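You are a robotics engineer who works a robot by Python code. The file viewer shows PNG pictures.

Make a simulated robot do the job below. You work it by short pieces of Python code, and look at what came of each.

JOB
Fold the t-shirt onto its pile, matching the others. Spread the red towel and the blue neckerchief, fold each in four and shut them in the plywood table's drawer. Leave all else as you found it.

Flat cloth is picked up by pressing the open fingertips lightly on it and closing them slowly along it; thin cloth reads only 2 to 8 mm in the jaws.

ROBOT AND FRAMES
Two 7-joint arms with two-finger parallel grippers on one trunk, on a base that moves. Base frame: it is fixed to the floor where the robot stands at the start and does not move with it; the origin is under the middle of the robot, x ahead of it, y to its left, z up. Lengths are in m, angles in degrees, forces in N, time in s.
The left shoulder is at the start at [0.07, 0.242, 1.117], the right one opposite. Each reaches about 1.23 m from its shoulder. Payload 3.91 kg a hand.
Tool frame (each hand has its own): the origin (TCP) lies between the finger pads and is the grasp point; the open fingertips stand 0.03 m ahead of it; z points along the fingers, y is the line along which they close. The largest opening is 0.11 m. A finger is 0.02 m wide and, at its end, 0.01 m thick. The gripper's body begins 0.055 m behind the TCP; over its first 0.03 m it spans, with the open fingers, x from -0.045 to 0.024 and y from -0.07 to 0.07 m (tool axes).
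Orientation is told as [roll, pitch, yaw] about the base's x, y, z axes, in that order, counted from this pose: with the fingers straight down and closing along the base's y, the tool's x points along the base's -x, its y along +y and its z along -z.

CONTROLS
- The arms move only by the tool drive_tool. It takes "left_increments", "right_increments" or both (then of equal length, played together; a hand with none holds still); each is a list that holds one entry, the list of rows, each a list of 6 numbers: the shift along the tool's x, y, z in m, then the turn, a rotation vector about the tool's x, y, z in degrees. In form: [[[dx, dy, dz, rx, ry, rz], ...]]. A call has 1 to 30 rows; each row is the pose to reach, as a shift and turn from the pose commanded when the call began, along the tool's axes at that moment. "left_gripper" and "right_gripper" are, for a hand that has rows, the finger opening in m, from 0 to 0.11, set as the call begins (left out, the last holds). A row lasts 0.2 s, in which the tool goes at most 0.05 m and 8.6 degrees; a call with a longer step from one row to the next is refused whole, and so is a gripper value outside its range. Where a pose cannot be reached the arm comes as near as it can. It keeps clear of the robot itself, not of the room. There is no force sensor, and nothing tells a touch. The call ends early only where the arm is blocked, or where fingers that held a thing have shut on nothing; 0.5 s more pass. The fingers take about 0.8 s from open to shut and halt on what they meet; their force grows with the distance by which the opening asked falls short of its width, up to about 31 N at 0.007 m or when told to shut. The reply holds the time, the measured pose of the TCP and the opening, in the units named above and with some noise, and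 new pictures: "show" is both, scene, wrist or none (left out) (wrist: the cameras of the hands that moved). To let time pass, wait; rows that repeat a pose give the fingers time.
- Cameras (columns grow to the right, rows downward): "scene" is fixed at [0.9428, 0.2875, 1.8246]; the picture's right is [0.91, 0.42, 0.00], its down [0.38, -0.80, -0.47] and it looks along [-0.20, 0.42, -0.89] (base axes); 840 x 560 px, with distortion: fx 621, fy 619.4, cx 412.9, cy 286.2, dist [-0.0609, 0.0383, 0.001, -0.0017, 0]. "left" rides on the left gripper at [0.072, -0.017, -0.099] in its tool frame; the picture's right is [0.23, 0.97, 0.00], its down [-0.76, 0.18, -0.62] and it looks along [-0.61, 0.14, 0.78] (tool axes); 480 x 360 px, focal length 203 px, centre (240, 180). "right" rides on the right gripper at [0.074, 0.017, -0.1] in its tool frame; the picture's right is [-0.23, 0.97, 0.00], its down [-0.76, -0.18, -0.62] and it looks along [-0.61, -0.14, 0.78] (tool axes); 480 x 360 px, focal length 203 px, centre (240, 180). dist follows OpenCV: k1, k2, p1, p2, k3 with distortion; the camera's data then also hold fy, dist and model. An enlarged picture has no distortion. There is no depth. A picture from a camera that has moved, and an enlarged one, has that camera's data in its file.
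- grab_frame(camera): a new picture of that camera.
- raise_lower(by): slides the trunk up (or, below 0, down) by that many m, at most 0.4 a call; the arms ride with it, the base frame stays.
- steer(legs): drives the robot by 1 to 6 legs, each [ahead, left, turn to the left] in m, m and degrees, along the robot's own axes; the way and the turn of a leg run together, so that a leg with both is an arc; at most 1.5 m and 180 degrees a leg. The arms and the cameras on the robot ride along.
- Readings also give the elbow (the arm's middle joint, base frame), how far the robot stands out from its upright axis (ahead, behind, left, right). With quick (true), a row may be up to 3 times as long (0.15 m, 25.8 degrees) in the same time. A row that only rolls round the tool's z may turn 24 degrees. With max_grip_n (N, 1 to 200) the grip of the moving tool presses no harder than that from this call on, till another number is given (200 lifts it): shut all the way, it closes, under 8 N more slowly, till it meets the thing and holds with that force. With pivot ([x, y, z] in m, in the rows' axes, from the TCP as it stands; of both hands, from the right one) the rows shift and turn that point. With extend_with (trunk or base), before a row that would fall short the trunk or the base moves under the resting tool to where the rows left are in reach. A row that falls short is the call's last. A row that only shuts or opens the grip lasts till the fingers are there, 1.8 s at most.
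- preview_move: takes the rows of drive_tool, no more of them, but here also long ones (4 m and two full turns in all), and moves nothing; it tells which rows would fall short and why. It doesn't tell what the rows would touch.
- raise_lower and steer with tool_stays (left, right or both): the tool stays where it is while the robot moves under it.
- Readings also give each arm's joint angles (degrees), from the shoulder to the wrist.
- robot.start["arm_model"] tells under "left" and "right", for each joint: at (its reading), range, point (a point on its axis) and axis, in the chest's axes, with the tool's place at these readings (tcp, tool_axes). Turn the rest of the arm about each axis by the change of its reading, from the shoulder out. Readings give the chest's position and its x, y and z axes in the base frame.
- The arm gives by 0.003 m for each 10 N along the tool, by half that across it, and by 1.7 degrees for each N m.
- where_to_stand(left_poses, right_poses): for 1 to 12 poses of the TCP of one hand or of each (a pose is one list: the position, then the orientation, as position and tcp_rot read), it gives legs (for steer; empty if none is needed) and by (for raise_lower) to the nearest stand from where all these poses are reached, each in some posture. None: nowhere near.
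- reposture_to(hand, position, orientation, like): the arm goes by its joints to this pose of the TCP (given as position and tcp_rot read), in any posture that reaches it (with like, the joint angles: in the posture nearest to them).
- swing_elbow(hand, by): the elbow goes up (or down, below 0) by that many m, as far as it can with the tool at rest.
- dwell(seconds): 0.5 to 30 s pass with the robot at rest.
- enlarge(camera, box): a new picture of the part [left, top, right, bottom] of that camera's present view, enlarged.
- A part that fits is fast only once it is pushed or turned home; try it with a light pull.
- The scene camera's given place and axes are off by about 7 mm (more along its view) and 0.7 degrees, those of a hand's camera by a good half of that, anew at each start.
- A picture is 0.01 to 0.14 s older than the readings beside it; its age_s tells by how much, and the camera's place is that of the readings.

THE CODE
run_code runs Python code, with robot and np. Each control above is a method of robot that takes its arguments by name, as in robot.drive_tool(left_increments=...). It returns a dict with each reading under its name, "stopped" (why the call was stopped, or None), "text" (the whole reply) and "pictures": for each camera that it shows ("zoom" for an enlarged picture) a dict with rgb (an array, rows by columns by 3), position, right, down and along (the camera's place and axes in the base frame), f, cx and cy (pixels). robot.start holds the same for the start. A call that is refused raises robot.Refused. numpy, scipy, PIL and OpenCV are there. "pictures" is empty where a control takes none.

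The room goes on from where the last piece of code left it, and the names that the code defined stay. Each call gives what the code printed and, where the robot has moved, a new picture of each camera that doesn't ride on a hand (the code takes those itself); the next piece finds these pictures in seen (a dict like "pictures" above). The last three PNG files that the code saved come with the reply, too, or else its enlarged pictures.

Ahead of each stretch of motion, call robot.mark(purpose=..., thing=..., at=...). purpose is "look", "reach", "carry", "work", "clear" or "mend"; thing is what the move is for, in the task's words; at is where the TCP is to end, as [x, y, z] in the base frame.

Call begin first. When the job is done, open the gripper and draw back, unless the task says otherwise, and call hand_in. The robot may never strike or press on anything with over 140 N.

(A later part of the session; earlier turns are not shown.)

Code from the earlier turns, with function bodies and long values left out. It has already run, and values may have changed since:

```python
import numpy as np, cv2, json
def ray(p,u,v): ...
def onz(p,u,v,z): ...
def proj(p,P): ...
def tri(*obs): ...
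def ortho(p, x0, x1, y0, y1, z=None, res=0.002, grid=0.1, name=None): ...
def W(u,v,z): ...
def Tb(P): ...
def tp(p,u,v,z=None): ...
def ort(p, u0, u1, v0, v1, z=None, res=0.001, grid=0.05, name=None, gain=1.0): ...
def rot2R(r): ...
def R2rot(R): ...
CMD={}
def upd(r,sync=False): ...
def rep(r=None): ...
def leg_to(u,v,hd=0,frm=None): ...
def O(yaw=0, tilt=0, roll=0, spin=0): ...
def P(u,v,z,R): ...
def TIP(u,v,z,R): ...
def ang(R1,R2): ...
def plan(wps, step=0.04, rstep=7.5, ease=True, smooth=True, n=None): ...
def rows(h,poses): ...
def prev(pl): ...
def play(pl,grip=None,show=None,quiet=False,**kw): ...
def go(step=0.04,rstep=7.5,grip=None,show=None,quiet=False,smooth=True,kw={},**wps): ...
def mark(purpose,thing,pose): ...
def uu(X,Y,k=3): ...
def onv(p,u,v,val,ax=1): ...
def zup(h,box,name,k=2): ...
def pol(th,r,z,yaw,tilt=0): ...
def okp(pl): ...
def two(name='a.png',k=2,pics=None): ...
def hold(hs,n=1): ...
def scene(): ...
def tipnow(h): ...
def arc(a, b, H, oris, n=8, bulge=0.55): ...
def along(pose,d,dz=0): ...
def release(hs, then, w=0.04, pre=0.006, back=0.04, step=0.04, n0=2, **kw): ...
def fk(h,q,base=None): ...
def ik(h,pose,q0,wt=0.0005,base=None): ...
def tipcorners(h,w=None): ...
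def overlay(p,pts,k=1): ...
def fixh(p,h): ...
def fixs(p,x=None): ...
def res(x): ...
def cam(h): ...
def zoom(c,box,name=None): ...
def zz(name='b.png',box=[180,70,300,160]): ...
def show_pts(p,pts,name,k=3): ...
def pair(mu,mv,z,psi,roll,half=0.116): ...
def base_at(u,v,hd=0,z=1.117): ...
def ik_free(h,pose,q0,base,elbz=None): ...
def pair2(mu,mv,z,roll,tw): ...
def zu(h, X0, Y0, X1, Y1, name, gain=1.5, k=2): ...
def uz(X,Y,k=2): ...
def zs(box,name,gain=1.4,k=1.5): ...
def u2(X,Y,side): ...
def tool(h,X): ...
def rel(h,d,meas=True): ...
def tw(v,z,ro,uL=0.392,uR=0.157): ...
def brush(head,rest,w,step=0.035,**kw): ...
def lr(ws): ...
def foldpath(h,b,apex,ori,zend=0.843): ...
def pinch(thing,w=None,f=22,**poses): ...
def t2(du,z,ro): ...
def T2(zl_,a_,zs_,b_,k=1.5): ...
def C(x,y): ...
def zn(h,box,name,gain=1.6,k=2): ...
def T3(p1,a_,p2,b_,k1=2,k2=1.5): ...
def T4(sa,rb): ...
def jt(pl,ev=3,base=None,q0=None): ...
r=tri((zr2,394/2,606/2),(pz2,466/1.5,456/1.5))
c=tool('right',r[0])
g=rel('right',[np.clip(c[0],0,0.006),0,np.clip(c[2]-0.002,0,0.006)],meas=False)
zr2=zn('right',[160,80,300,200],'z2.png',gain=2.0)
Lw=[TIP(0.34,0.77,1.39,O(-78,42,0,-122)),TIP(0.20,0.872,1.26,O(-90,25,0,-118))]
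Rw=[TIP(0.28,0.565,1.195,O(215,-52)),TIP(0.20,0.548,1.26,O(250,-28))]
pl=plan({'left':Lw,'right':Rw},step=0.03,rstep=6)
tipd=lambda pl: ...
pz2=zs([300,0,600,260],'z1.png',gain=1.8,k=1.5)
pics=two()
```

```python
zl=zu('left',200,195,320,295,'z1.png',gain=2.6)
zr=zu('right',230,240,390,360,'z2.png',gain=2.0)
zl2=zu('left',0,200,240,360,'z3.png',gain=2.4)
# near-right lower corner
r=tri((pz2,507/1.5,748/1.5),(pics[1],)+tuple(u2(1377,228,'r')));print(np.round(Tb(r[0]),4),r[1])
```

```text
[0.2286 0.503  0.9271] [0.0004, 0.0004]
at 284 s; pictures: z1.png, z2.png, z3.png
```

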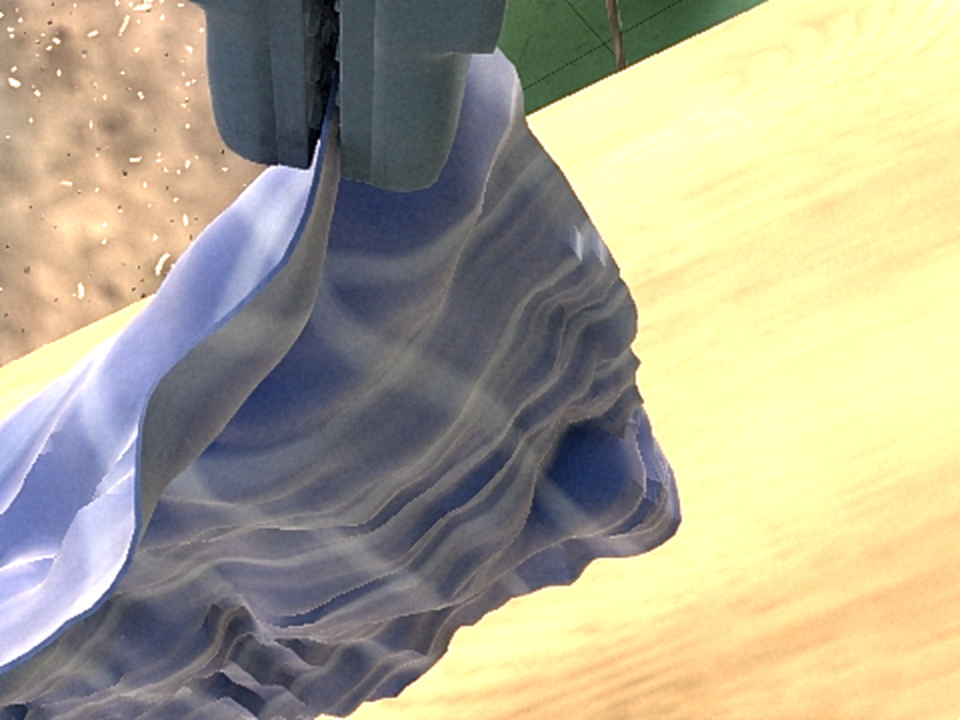

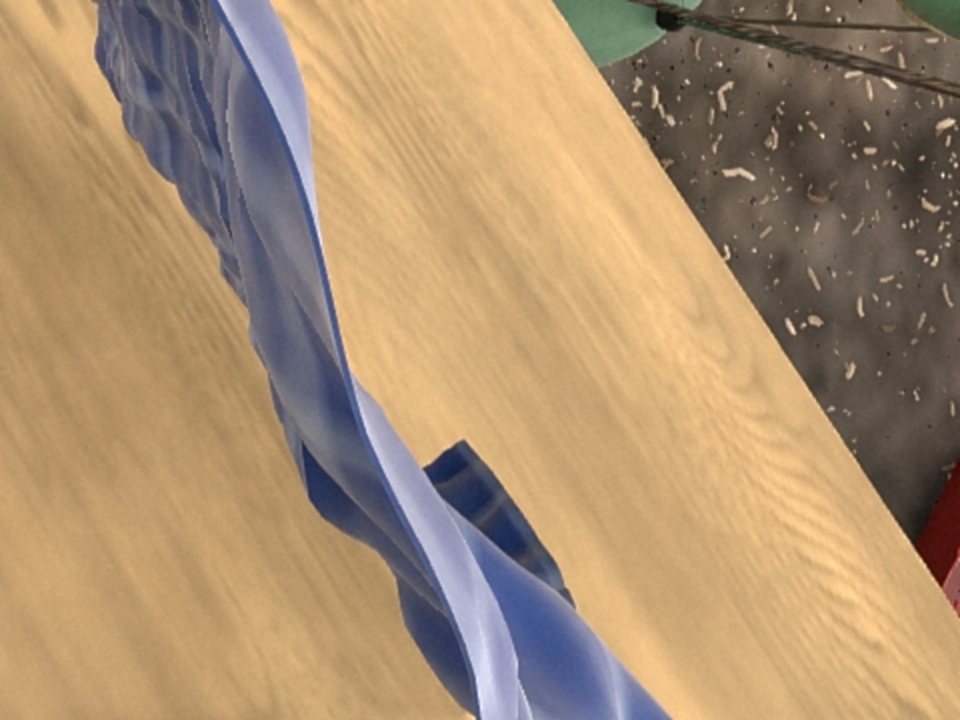

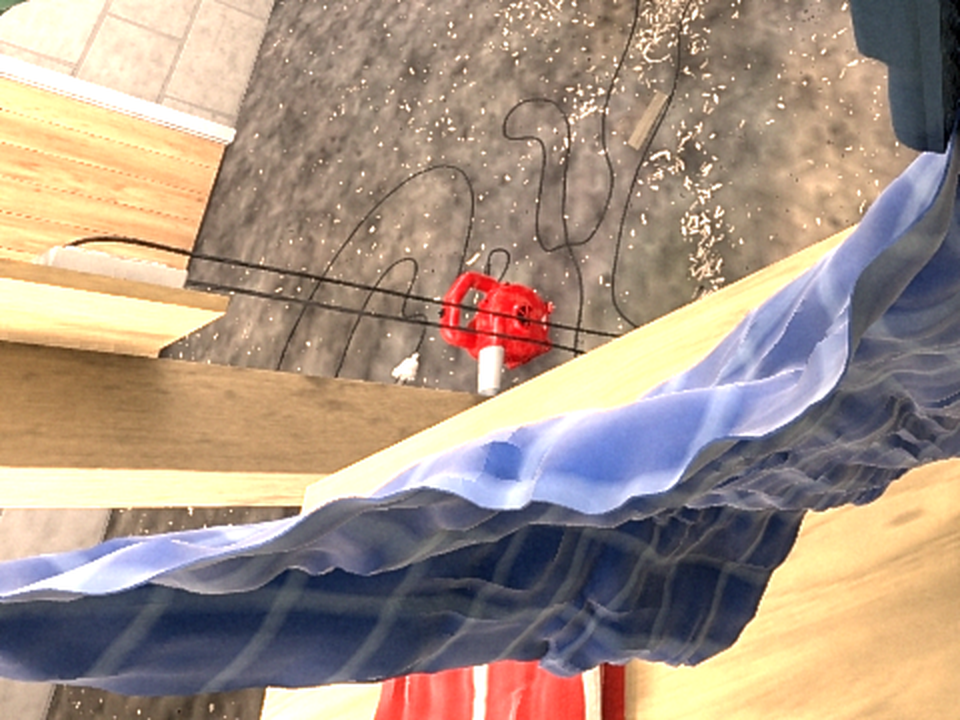

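```python
for z in (0.92,0.94,0.97):
    print(z,'A corner',np.round(tp(zr,*uz(462,440),z),3),'A edge',np.round(tp(zr,*uz(572,600),z),3),np.round(tp(zr,*uz(425,468),z),3),'| left sil',np.round(tp(zl,*uz(680,520),z),3),np.round(tp(zl,*uz(630,555),z),3),np.round(tp(zl,*uz(460,630),z),3),np.round(tp(zl,*uz(350,712),z),3))
pz2=zs([370,0,470,130],'z1.png',gain=2.2,k=1.5)
```

```text
0.92 A corner [0.164 0.827 0.92 ] A edge [0.16  0.894 0.92 ] [0.181 0.827 0.92 ] | left sil [0.183 0.835 0.92 ] [0.187 0.817 0.92 ] [0.189 0.76  0.92 ] [0.199 0.72  0.92 ]
0.94 A corner [0.166 0.816 0.94 ] A edge [0.162 0.88  0.94 ] [0.183 0.815 0.94 ] | left sil [0.187 0.838 0.94 ] [0.19  0.821 0.94 ] [0.192 0.767 0.94 ] [0.202 0.728 0.94 ]
0.97 A corner [0.17  0.798 0.97 ] A edge [0.166 0.859 0.97 ] [0.185 0.798 0.97 ] | left sil [0.192 0.843 0.97 ] [0.196 0.827 0.97 ] [0.198 0.776 0.97 ] [0.207 0.74  0.97 ]
at 284 s; pictures: z1.png
```

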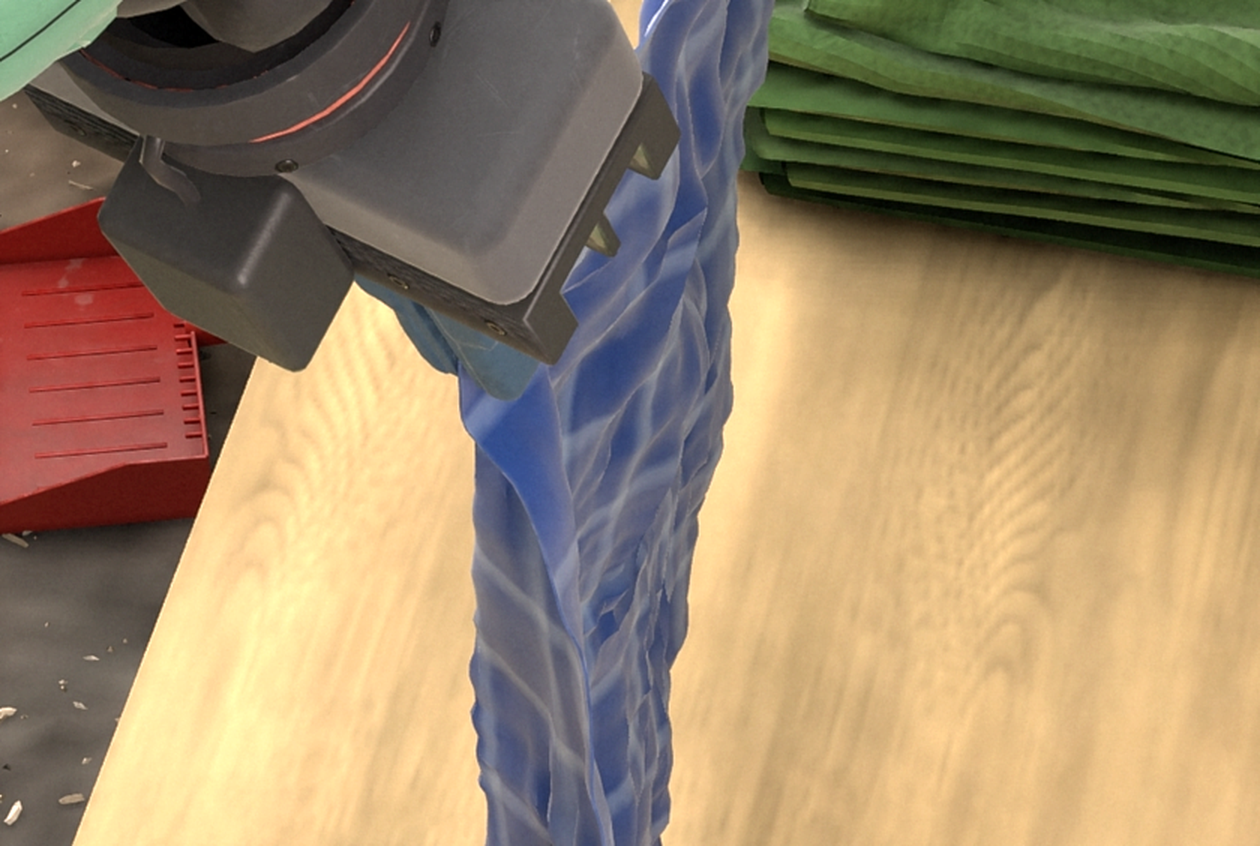

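```python
path=[(0.150,1.195,0.0),(0.175,1.135,0.15),(0.285,1.045,0.4),(0.425,0.925,0.75),(0.500,0.852,0.95),(0.522,0.830,1.0)]
Lw=[TIP(u,0.873+0.002*s,z,O(-90,25-10*s,0,-118+3*s)) for u,z,s in path]
Rw=[TIP(u,0.547-0.001*s,z,O(270,-28+12*s,0,-22-16*s)) for u,z,s in path]
pl=plan({'left':Lw,'right':Rw},step=0.03,rstep=6)
ok=okp(pl); jt(pl,4)
if ok:
    mark('work','blue neckerchief',Rw[-1])
    play(pl)
    pS=scene(); ort(pS,0.05,0.70,0.40,1.05,z=0.822,res=0.0007,name='o.png',gain=1.5)
```

```text
PREVIEW 22 rows: left hand would fall short: row 5, 6 (row 5: joint 4 at its end (1 is at the shoulder); short by 0.03 m and 1.0 degrees; another posture of the arm reaches the last pose; with extend_with the robot looks for a place from which the rows are in reach)
left 3 [ 138.   91.  -93.  143.  126.  -91. -112.] 0.0 [0.17 1.41 1.14]
left 7 [ 130.   95. -102.  141.  113.  -87. -121.] 0.0 [0.16 1.42 1.11]
left 11 [ 123.   93. -109.  133.  104.  -82. -131.] 0.0 [0.16 1.41 1.11]
left 15 [ 118.   89. -115.  122.   99.  -75. -138.] 0.0 [0.19 1.39 1.13]
left 19 [ 111.   83. -120.  111.   98.  -68. -145.] 0.0 [0.23 1.35 1.14]
left 21 [ 109.   80. -121.  107.   98.  -65. -147.] 0.0 [0.25 1.34 1.15]
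right 3 [109.  32. -84. 111. -50.  79. -21.] 0.0 [-0.21  0.11  1.28]
right 7 [105.  26. -90. 105. -57.  76. -21.] 0.0 [-0.15  0.13  1.25]
right 11 [102.  18. -95.  93. -61.  75. -23.] 0.0 [-0.09  0.17  1.22]
right 15 [ 97.   9. -98.  79. -65.  74. -26.] 0.0 [-0.02  0.23  1.18]
right 19 [  92.   -1. -101.   61.  -67.   75.  -30.] 0.0 [0.03 0.3  1.13]
right 21 [  90.   -4. -102.   54.  -67.   75.  -33.] 0.0 [0.05 0.33 1.12]
at 284 s; pictures: scene
```

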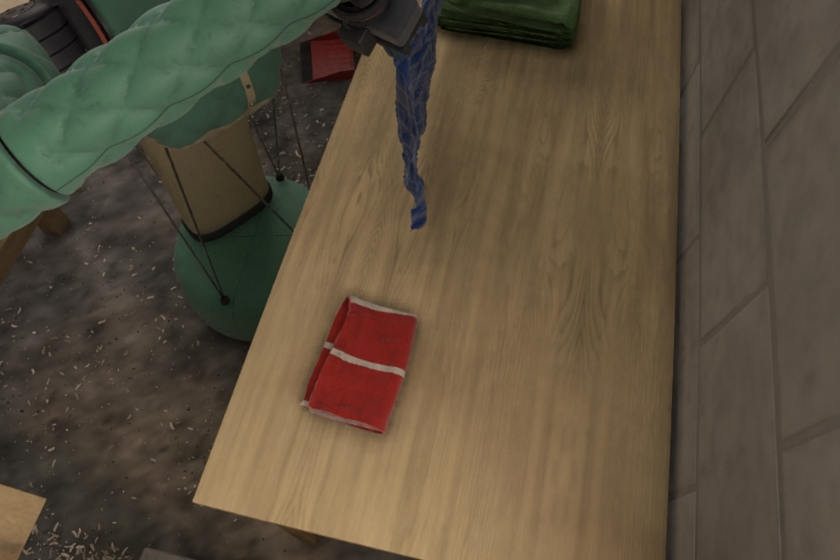

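```python
path=[(0.160,1.195,0.0),(0.185,1.137,0.15),(0.290,1.045,0.4),(0.428,0.925,0.75),(0.503,0.852,0.95),(0.525,0.830,1.0)]
Lw=[TIP(u,0.873+0.002*s,z,O(-125,27-9*s,0,-83+1*s)) for u,z,s in path]
Rw=[TIP(u,0.547-0.001*s,z,O(270,-28+12*s,0,-22-16*s)) for u,z,s in path]
pl=plan({'left':Lw,'right':Rw},step=0.03,rstep=6)
ok=okp(pl); jt({'left':pl['left']},3)
if ok:
    mark('work','blue neckerchief',Rw[-1])
    play(pl)
    pS=scene(); ort(pS,0.05,0.70,0.40,1.05,z=0.822,res=0.0007,name='o.png',gain=1.5)
```

```text
PREVIEW 21 rows: every row is in reach
left 2 [ 136.   89.  -95.  136.  137.  -93. -114.] 0.0 [0.19 1.39 1.16]
left 5 [ 130.   92. -101.  137.  128.  -91. -121.] 0.0 [0.17 1.41 1.13]
left 8 [ 125.   92. -106.  131.  120.  -89. -129.] 0.0 [0.17 1.41 1.13]
left 11 [ 121.   90. -111.  125.  114.  -85. -137.] 0.0 [0.19 1.39 1.13]
left 14 [ 116.   86. -115.  117.  111.  -80. -144.] 0.0 [0.21 1.37 1.14]
left 17 [ 111.   82. -118.  108.  109.  -75. -150.] 0.0 [0.24 1.35 1.15]
left 20 [ 107.   78. -120.  100.  110.  -71. -155.] 0.0 [0.27 1.32 1.15]
left [0.531  0.883  0.8581] rot [ 17.9  -2.5 152.6] w 0.0018 err [ 0.0007  0.0004 -0.0004] elb [0.27 1.33 1.15] [109.9, 79.1, -120.2, 103.6, 108.0, -71.9, -152.9]
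right [0.5248 0.5376 0.8591] rot [ -10.    12.7 -129. ] w 0.0018 err [-0.0002 -0.0001  0.0003] elb [0.05 0.31 1.13] [91.7, -1.6, -101.7, 59.0, -67.6, 73.9, -30.6]
t 289.2 base [-0.3414  0.8203] -35.0 chest z 1.1168 out [0.97, 0.27, 0.86, 0.31] stopped None
at 289 s; pictures: scene, o.png
```

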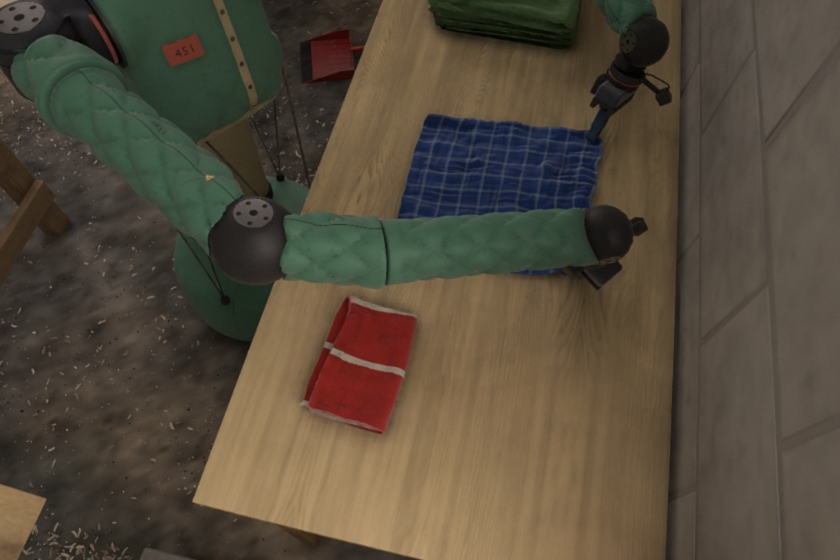

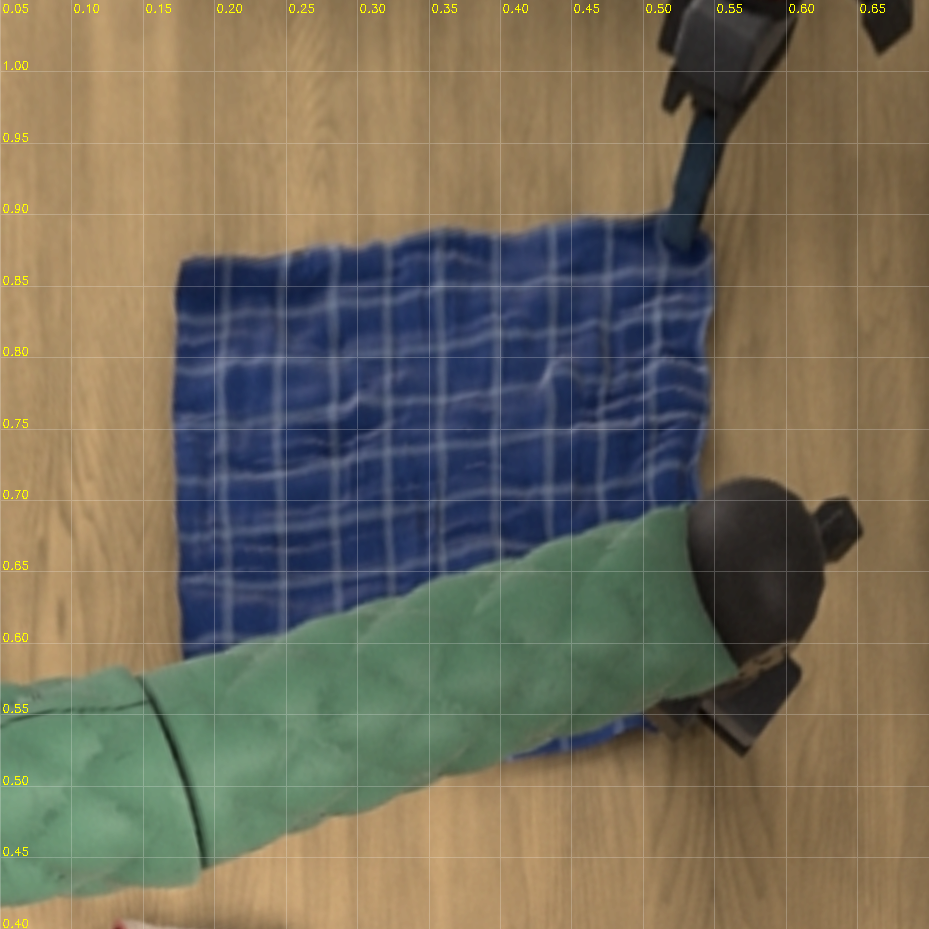

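```python
pics=two()
ort(pics[1],0.15,0.65,0.40,0.80,z=0.822,res=0.0006,name='o.png',gain=1.4)
```

```text
at 289 s; pictures: a.png, o.png
```

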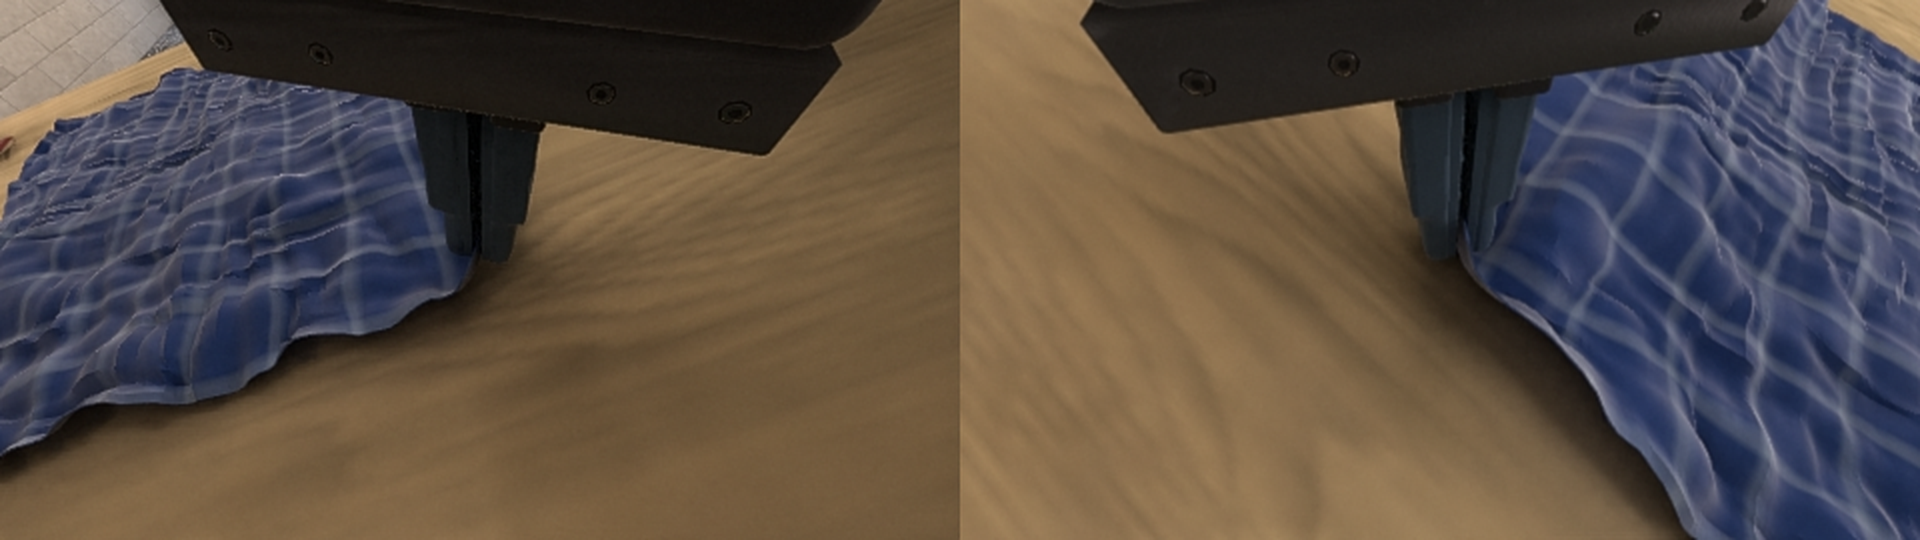

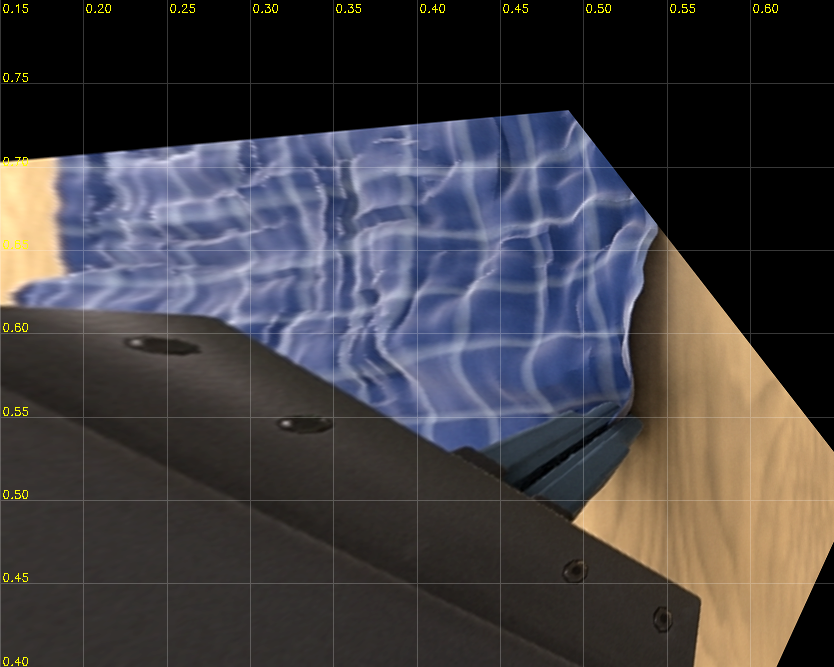

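```python
Lt=TIP(0.530,0.864,0.828,O(-125,20,0,-84)); Rt=TIP(0.541,0.524,0.828,O(270,-18,0,-40))
pl=plan({'left':[Lt],'right':[Rt]},step=0.015)
assert okp(pl)
mark('work','blue neckerchief',Rt)
play(pl)
pics=two()
```

```text
PREVIEW 3 rows: every row is in reach
left [0.5365 0.8729 0.856 ] rot [ 19.9  -1.9 150.6] w 0.0018 err [ 0.0006  0.0005 -0.0002] elb [0.27 1.32 1.15] [109.6, 77.9, -120.8, 102.3, 110.4, -70.3, -156.3]
right [0.5402 0.5151 0.8567] rot [ -11.8   13.6 -131.4] w 0.0018 err [-0.0008  0.0003  0.0002] elb [0.05 0.32 1.12] [90.5, -2.4, -100.6, 53.8, -66.2, 75.3, -33.0]
t 290.2 base [-0.3414  0.8203] -35.0 chest z 1.118 out [1.0, 0.27, 0.85, 0.31] stopped None
at 290 s; pictures: scene, a.png
```

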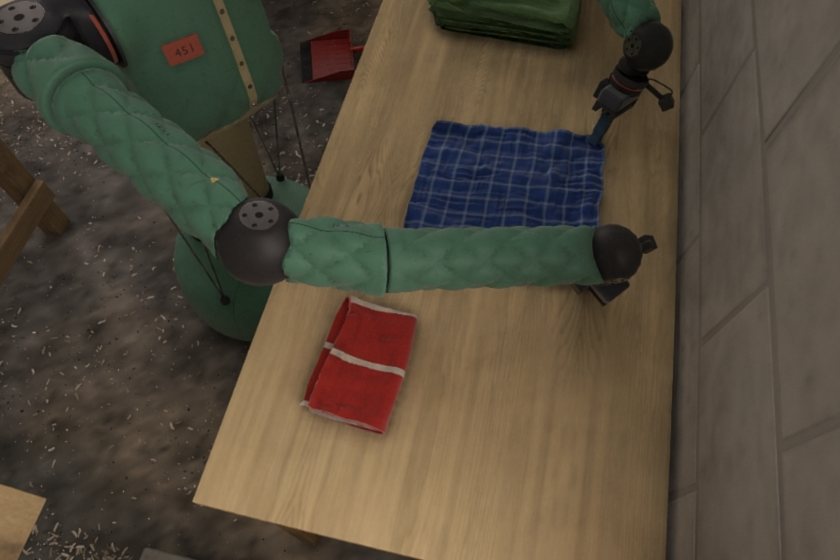

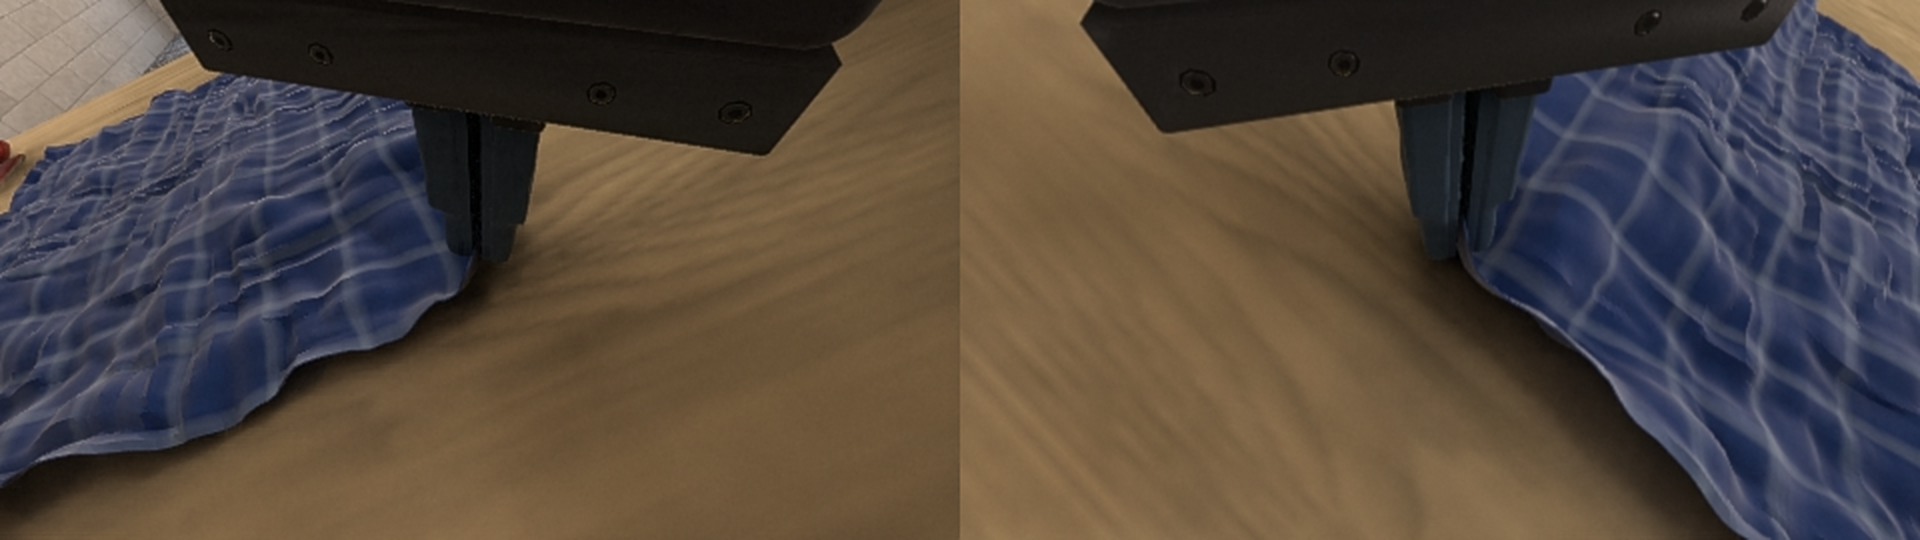

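```python
pS=scene(); print('near-left',tp(pS,435,122,0.823))
head={'left':[CMD['left'],TIP(0.532,0.868,0.829,O(-125,17,0,-84))],
      'right':[CMD['right'],TIP(0.544,0.521,0.829,O(270,-15,4,-40))]}
rest=lr([(TIP(0.558,0.906,0.830,O(-125,4,0,-82)),TIP(0.576,0.488,0.830,O(270,-4,10,-42))),
         (TIP(0.560,0.912,0.865,O(-200)),TIP(0.560,0.490,0.875,O(270,0,8,-46))),
         (TIP(0.548,0.895,0.885,O(-190)),TIP(0.38,0.66,0.93,O(205))),
         (TIP(0.535,0.875,0.875,O(-178)),TIP(0.208,0.846,0.875,O(182)))])
mark('clear','blue neckerchief',rest['right'][-1])
brush(head,rest,0.044,step=0.038)
pS=scene(); ort(pS,0.05,0.70,0.40,1.05,z=0.823,res=0.0007,name='o.png',gain=1.5)
pics=two()
```

```text
near-left [0.1966 0.8462 0.823 ]
PREVIEW 20 rows: every row is in reach
left [0.536  0.8753 0.9046] rot [  -0.1   -0.2 -178.1] w 0.0435 err [ 0.001   0.0003 -0.0004] elb [0.28 1.31 1.16] [112.8, 75.7, -118.1, 107.3, 93.1, -82.7, -113.1]
right [0.2077 0.8457 0.9043] rot [   0.2    0.1 -177.9] w 0.0444 err [-0.0003 -0.0003 -0.0007] elb [0.05 0.42 1.33] [114.9, -11.7, -108.2, 107.8, -72.2, 61.8, 74.1]
t 295.4 base [-0.3414  0.8203] -35.0 chest z 1.116 out [0.76, 0.27, 0.85, 0.32] stopped None
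at 295 s; pictures: scene, o.png, a.png
```

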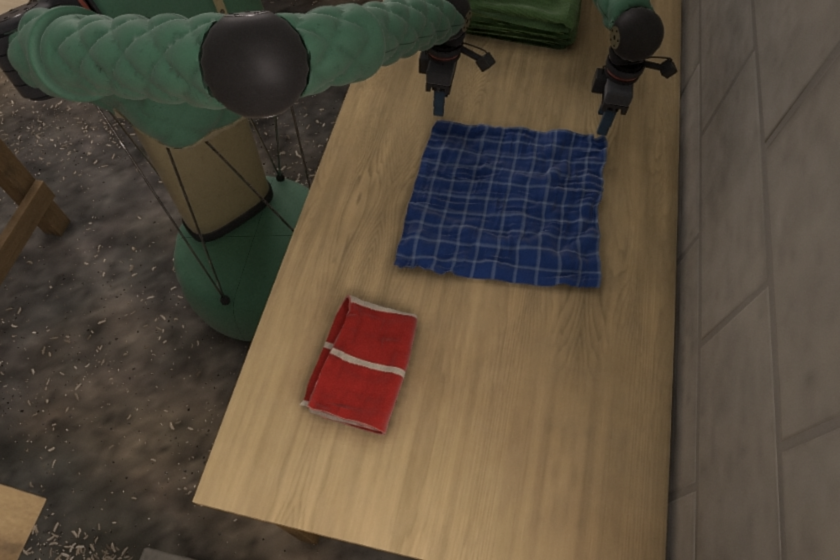

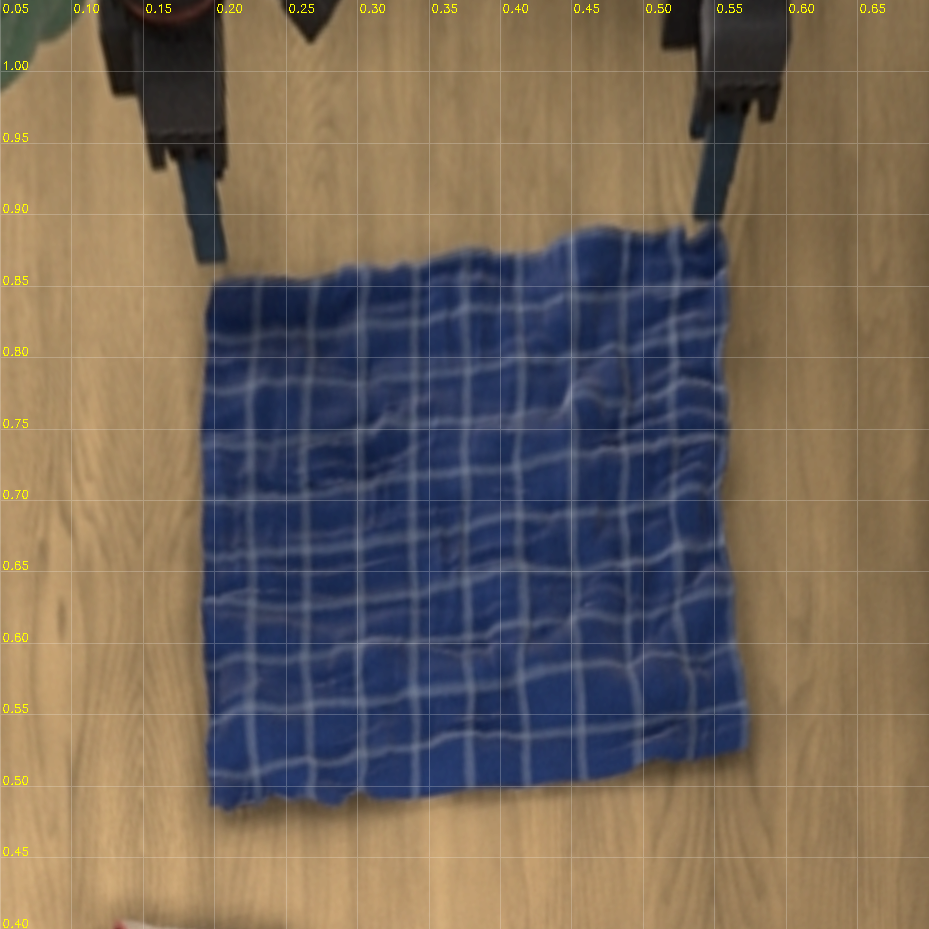

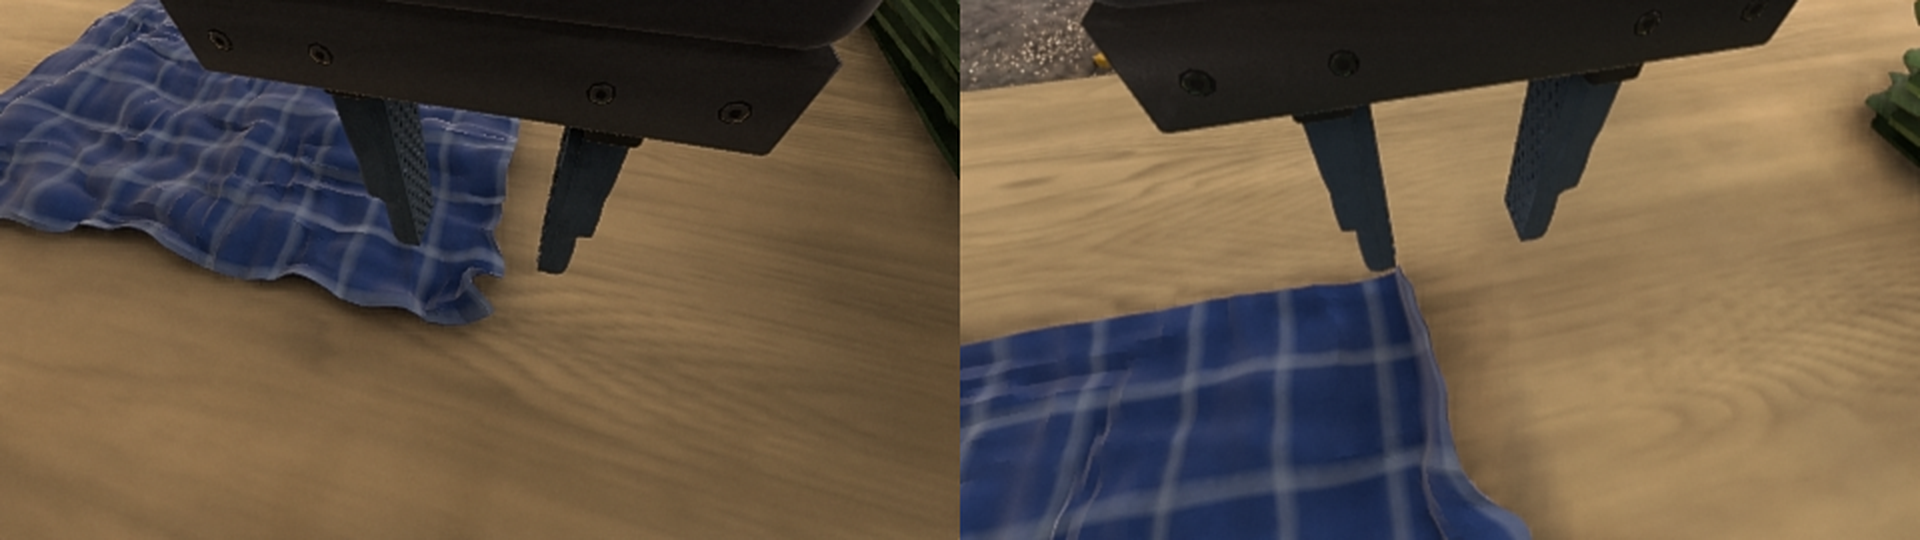

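```python
zl=zu('left',190,195,290,270,'z1.png',gain=2.2)
zr=zu('right',180,205,300,295,'z2.png',gain=2.2)
pz=zs([385,105,625,295],'z3.png',gain=1.7,k=2)
```

```text
at 295 s; pictures: z1.png, z2.png, z3.png
```

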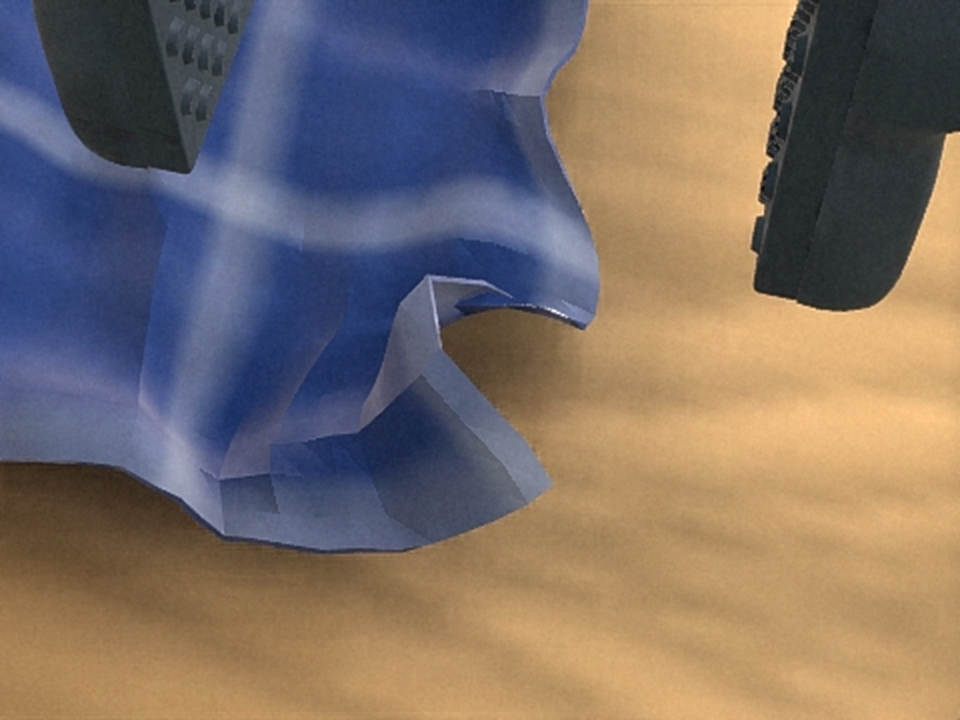

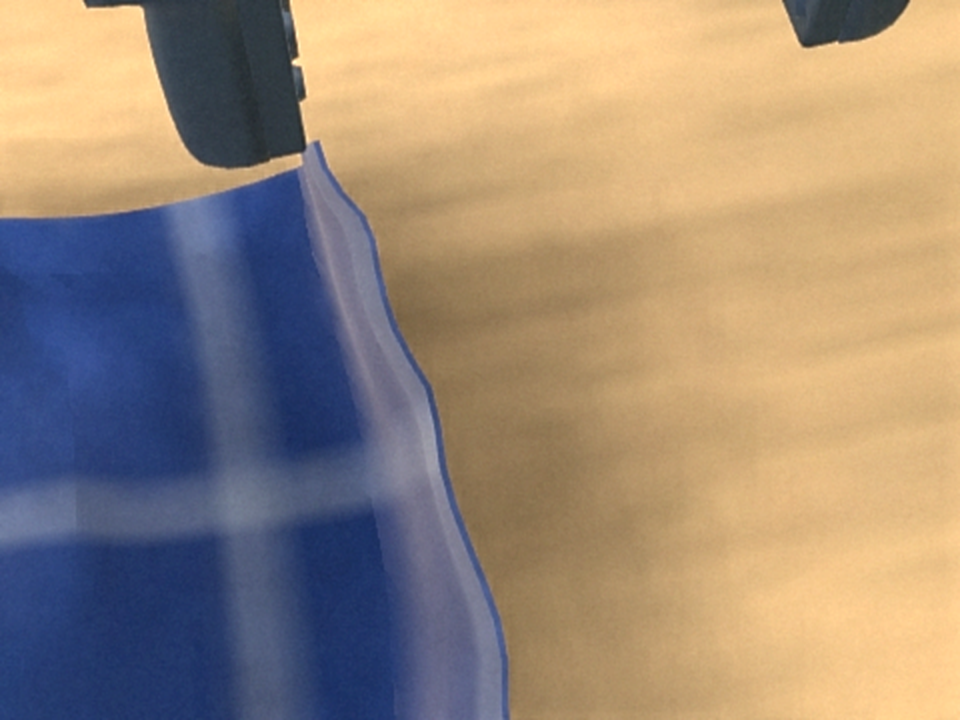

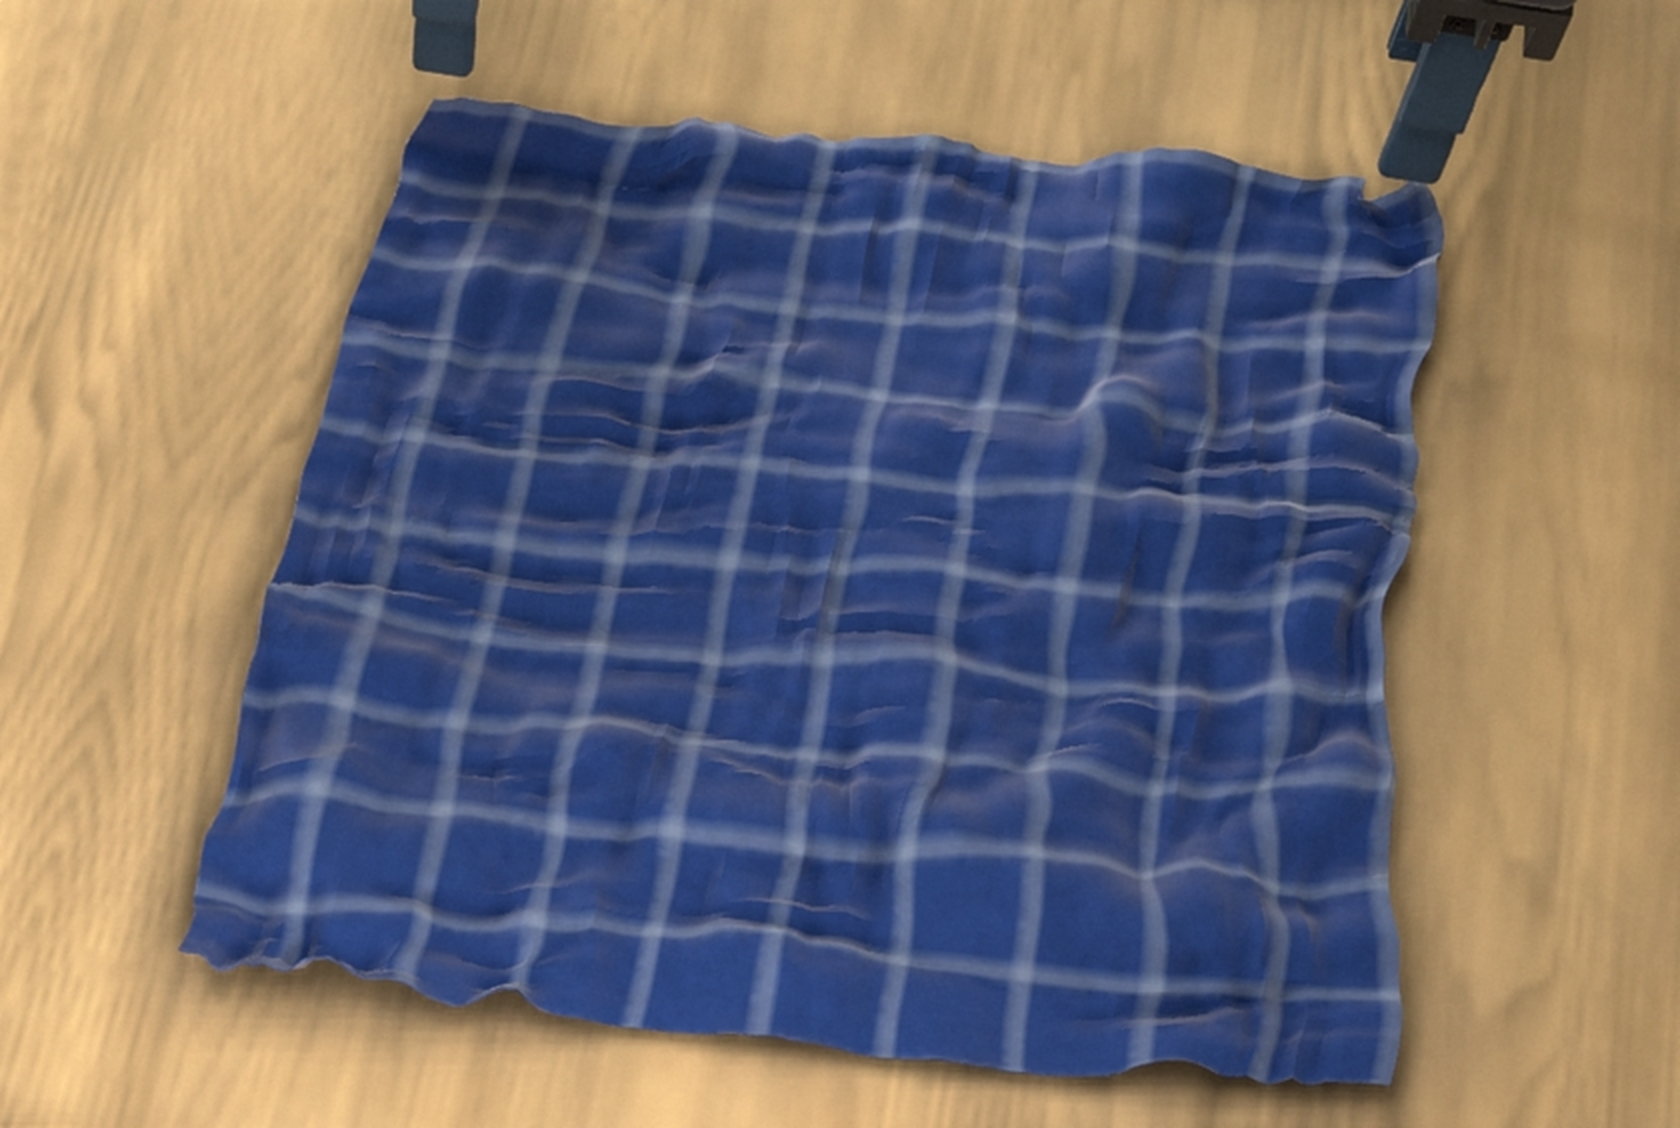

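```python
for nm,zp,a_,b_ in [('FL corner',zl,(550,485),(1428,186)),('FL kink top',zl,(430,277),(1372,203)),('FL hem 1',zl,(597,290),(1345,180)),('FL x11',zl,(240,205),(1333,265)),('FL far hem',zl,(222,537),(1441,256)),
                    ('NL corner',zr,(318,141),(433,99)),('NL hem1',zr,(438,440),(523,106)),('NL x11',zr,(238,505),(495,197))]:
    print(nm,T2(zp,a_,pz,b_,k=2))
for nm,b_ in [('NR',(180,949)),('FR',(1390,1084)),('mid R',(760,1033)),('mid N',(297,510)),('mid F',(1384,600)),('mid L',(925,137))]:
    print(nm,np.round(tp(pz,b_[0]/2,b_[1]/2,0.826),4))
```

```text
FL corner (array([0.5496, 0.8829, 0.8355]), [0.0018, 0.0018])
FL kink top (array([0.5323, 0.8684, 0.8364]), [0.0001, 0.0001])
FL hem 1 (array([0.5244, 0.8836, 0.8282]), [0.0012, 0.0012])
FL x11 (array([0.5241, 0.8463, 0.8258]), [0.0007, 0.0007])
FL far hem (array([0.5587, 0.8563, 0.8298]), [0.0008, 0.0008])
NL corner (array([0.2051, 0.8238, 0.8525]), [0.0012, 0.0012])
NL hem1 (array([0.2359, 0.8307, 0.85  ]), [0.0008, 0.0008])
NL x11 (array([0.2314, 0.8095, 0.8254]), [0.0007, 0.0007])
NR [0.1975 0.4842 0.826 ]
FR [0.573  0.5237 0.826 ]
mid R [0.3805 0.4965 0.826 ]
mid N [0.194  0.6592 0.826 ]
mid F [0.5543 0.7065 0.826 ]
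mid L [0.3752 0.8722 0.826 ]
at 295 s; pictures: none, as the robot has not moved
```

```python
pinch('blue neckerchief',f=24,left=TIP(0.541,0.873,0.8194,O(-177)),right=TIP(0.220,0.821,0.8262,O(187)))
zl=zu('left',180,160,310,257,'z1.png',gain=2.2)
zr=zu('right',180,160,320,265,'z2.png',gain=2.2)
pS=scene(); ort(pS,0.05,0.70,0.40,1.05,z=0.825,res=0.0007,name='o.png',gain=1.5)
```

```text
left [0.5419 0.873  0.8508] rot [   0.1    0.  -176.9] w 0.0021 err [ 0.0009 -0.      0.0014] elb [0.29 1.3  1.16] [109.5, 74.5, -120.5, 105.9, 91.3, -77.1, -112.0]
right [0.2197 0.8204 0.8555] rot [   0.     0.  -173.2] w 0.002 err [-0.0003 -0.0006 -0.0007] elb [0.06 0.41 1.29] [111.2, -11.0, -112.2, 107.0, -75.9, 59.7, 68.3]
t 300.1 base [-0.3414  0.8203] -35.0 chest z 1.1166 out [0.76, 0.27, 0.85, 0.32] stopped None
at 300 s; pictures: scene, z1.png, z2.png, o.png
```

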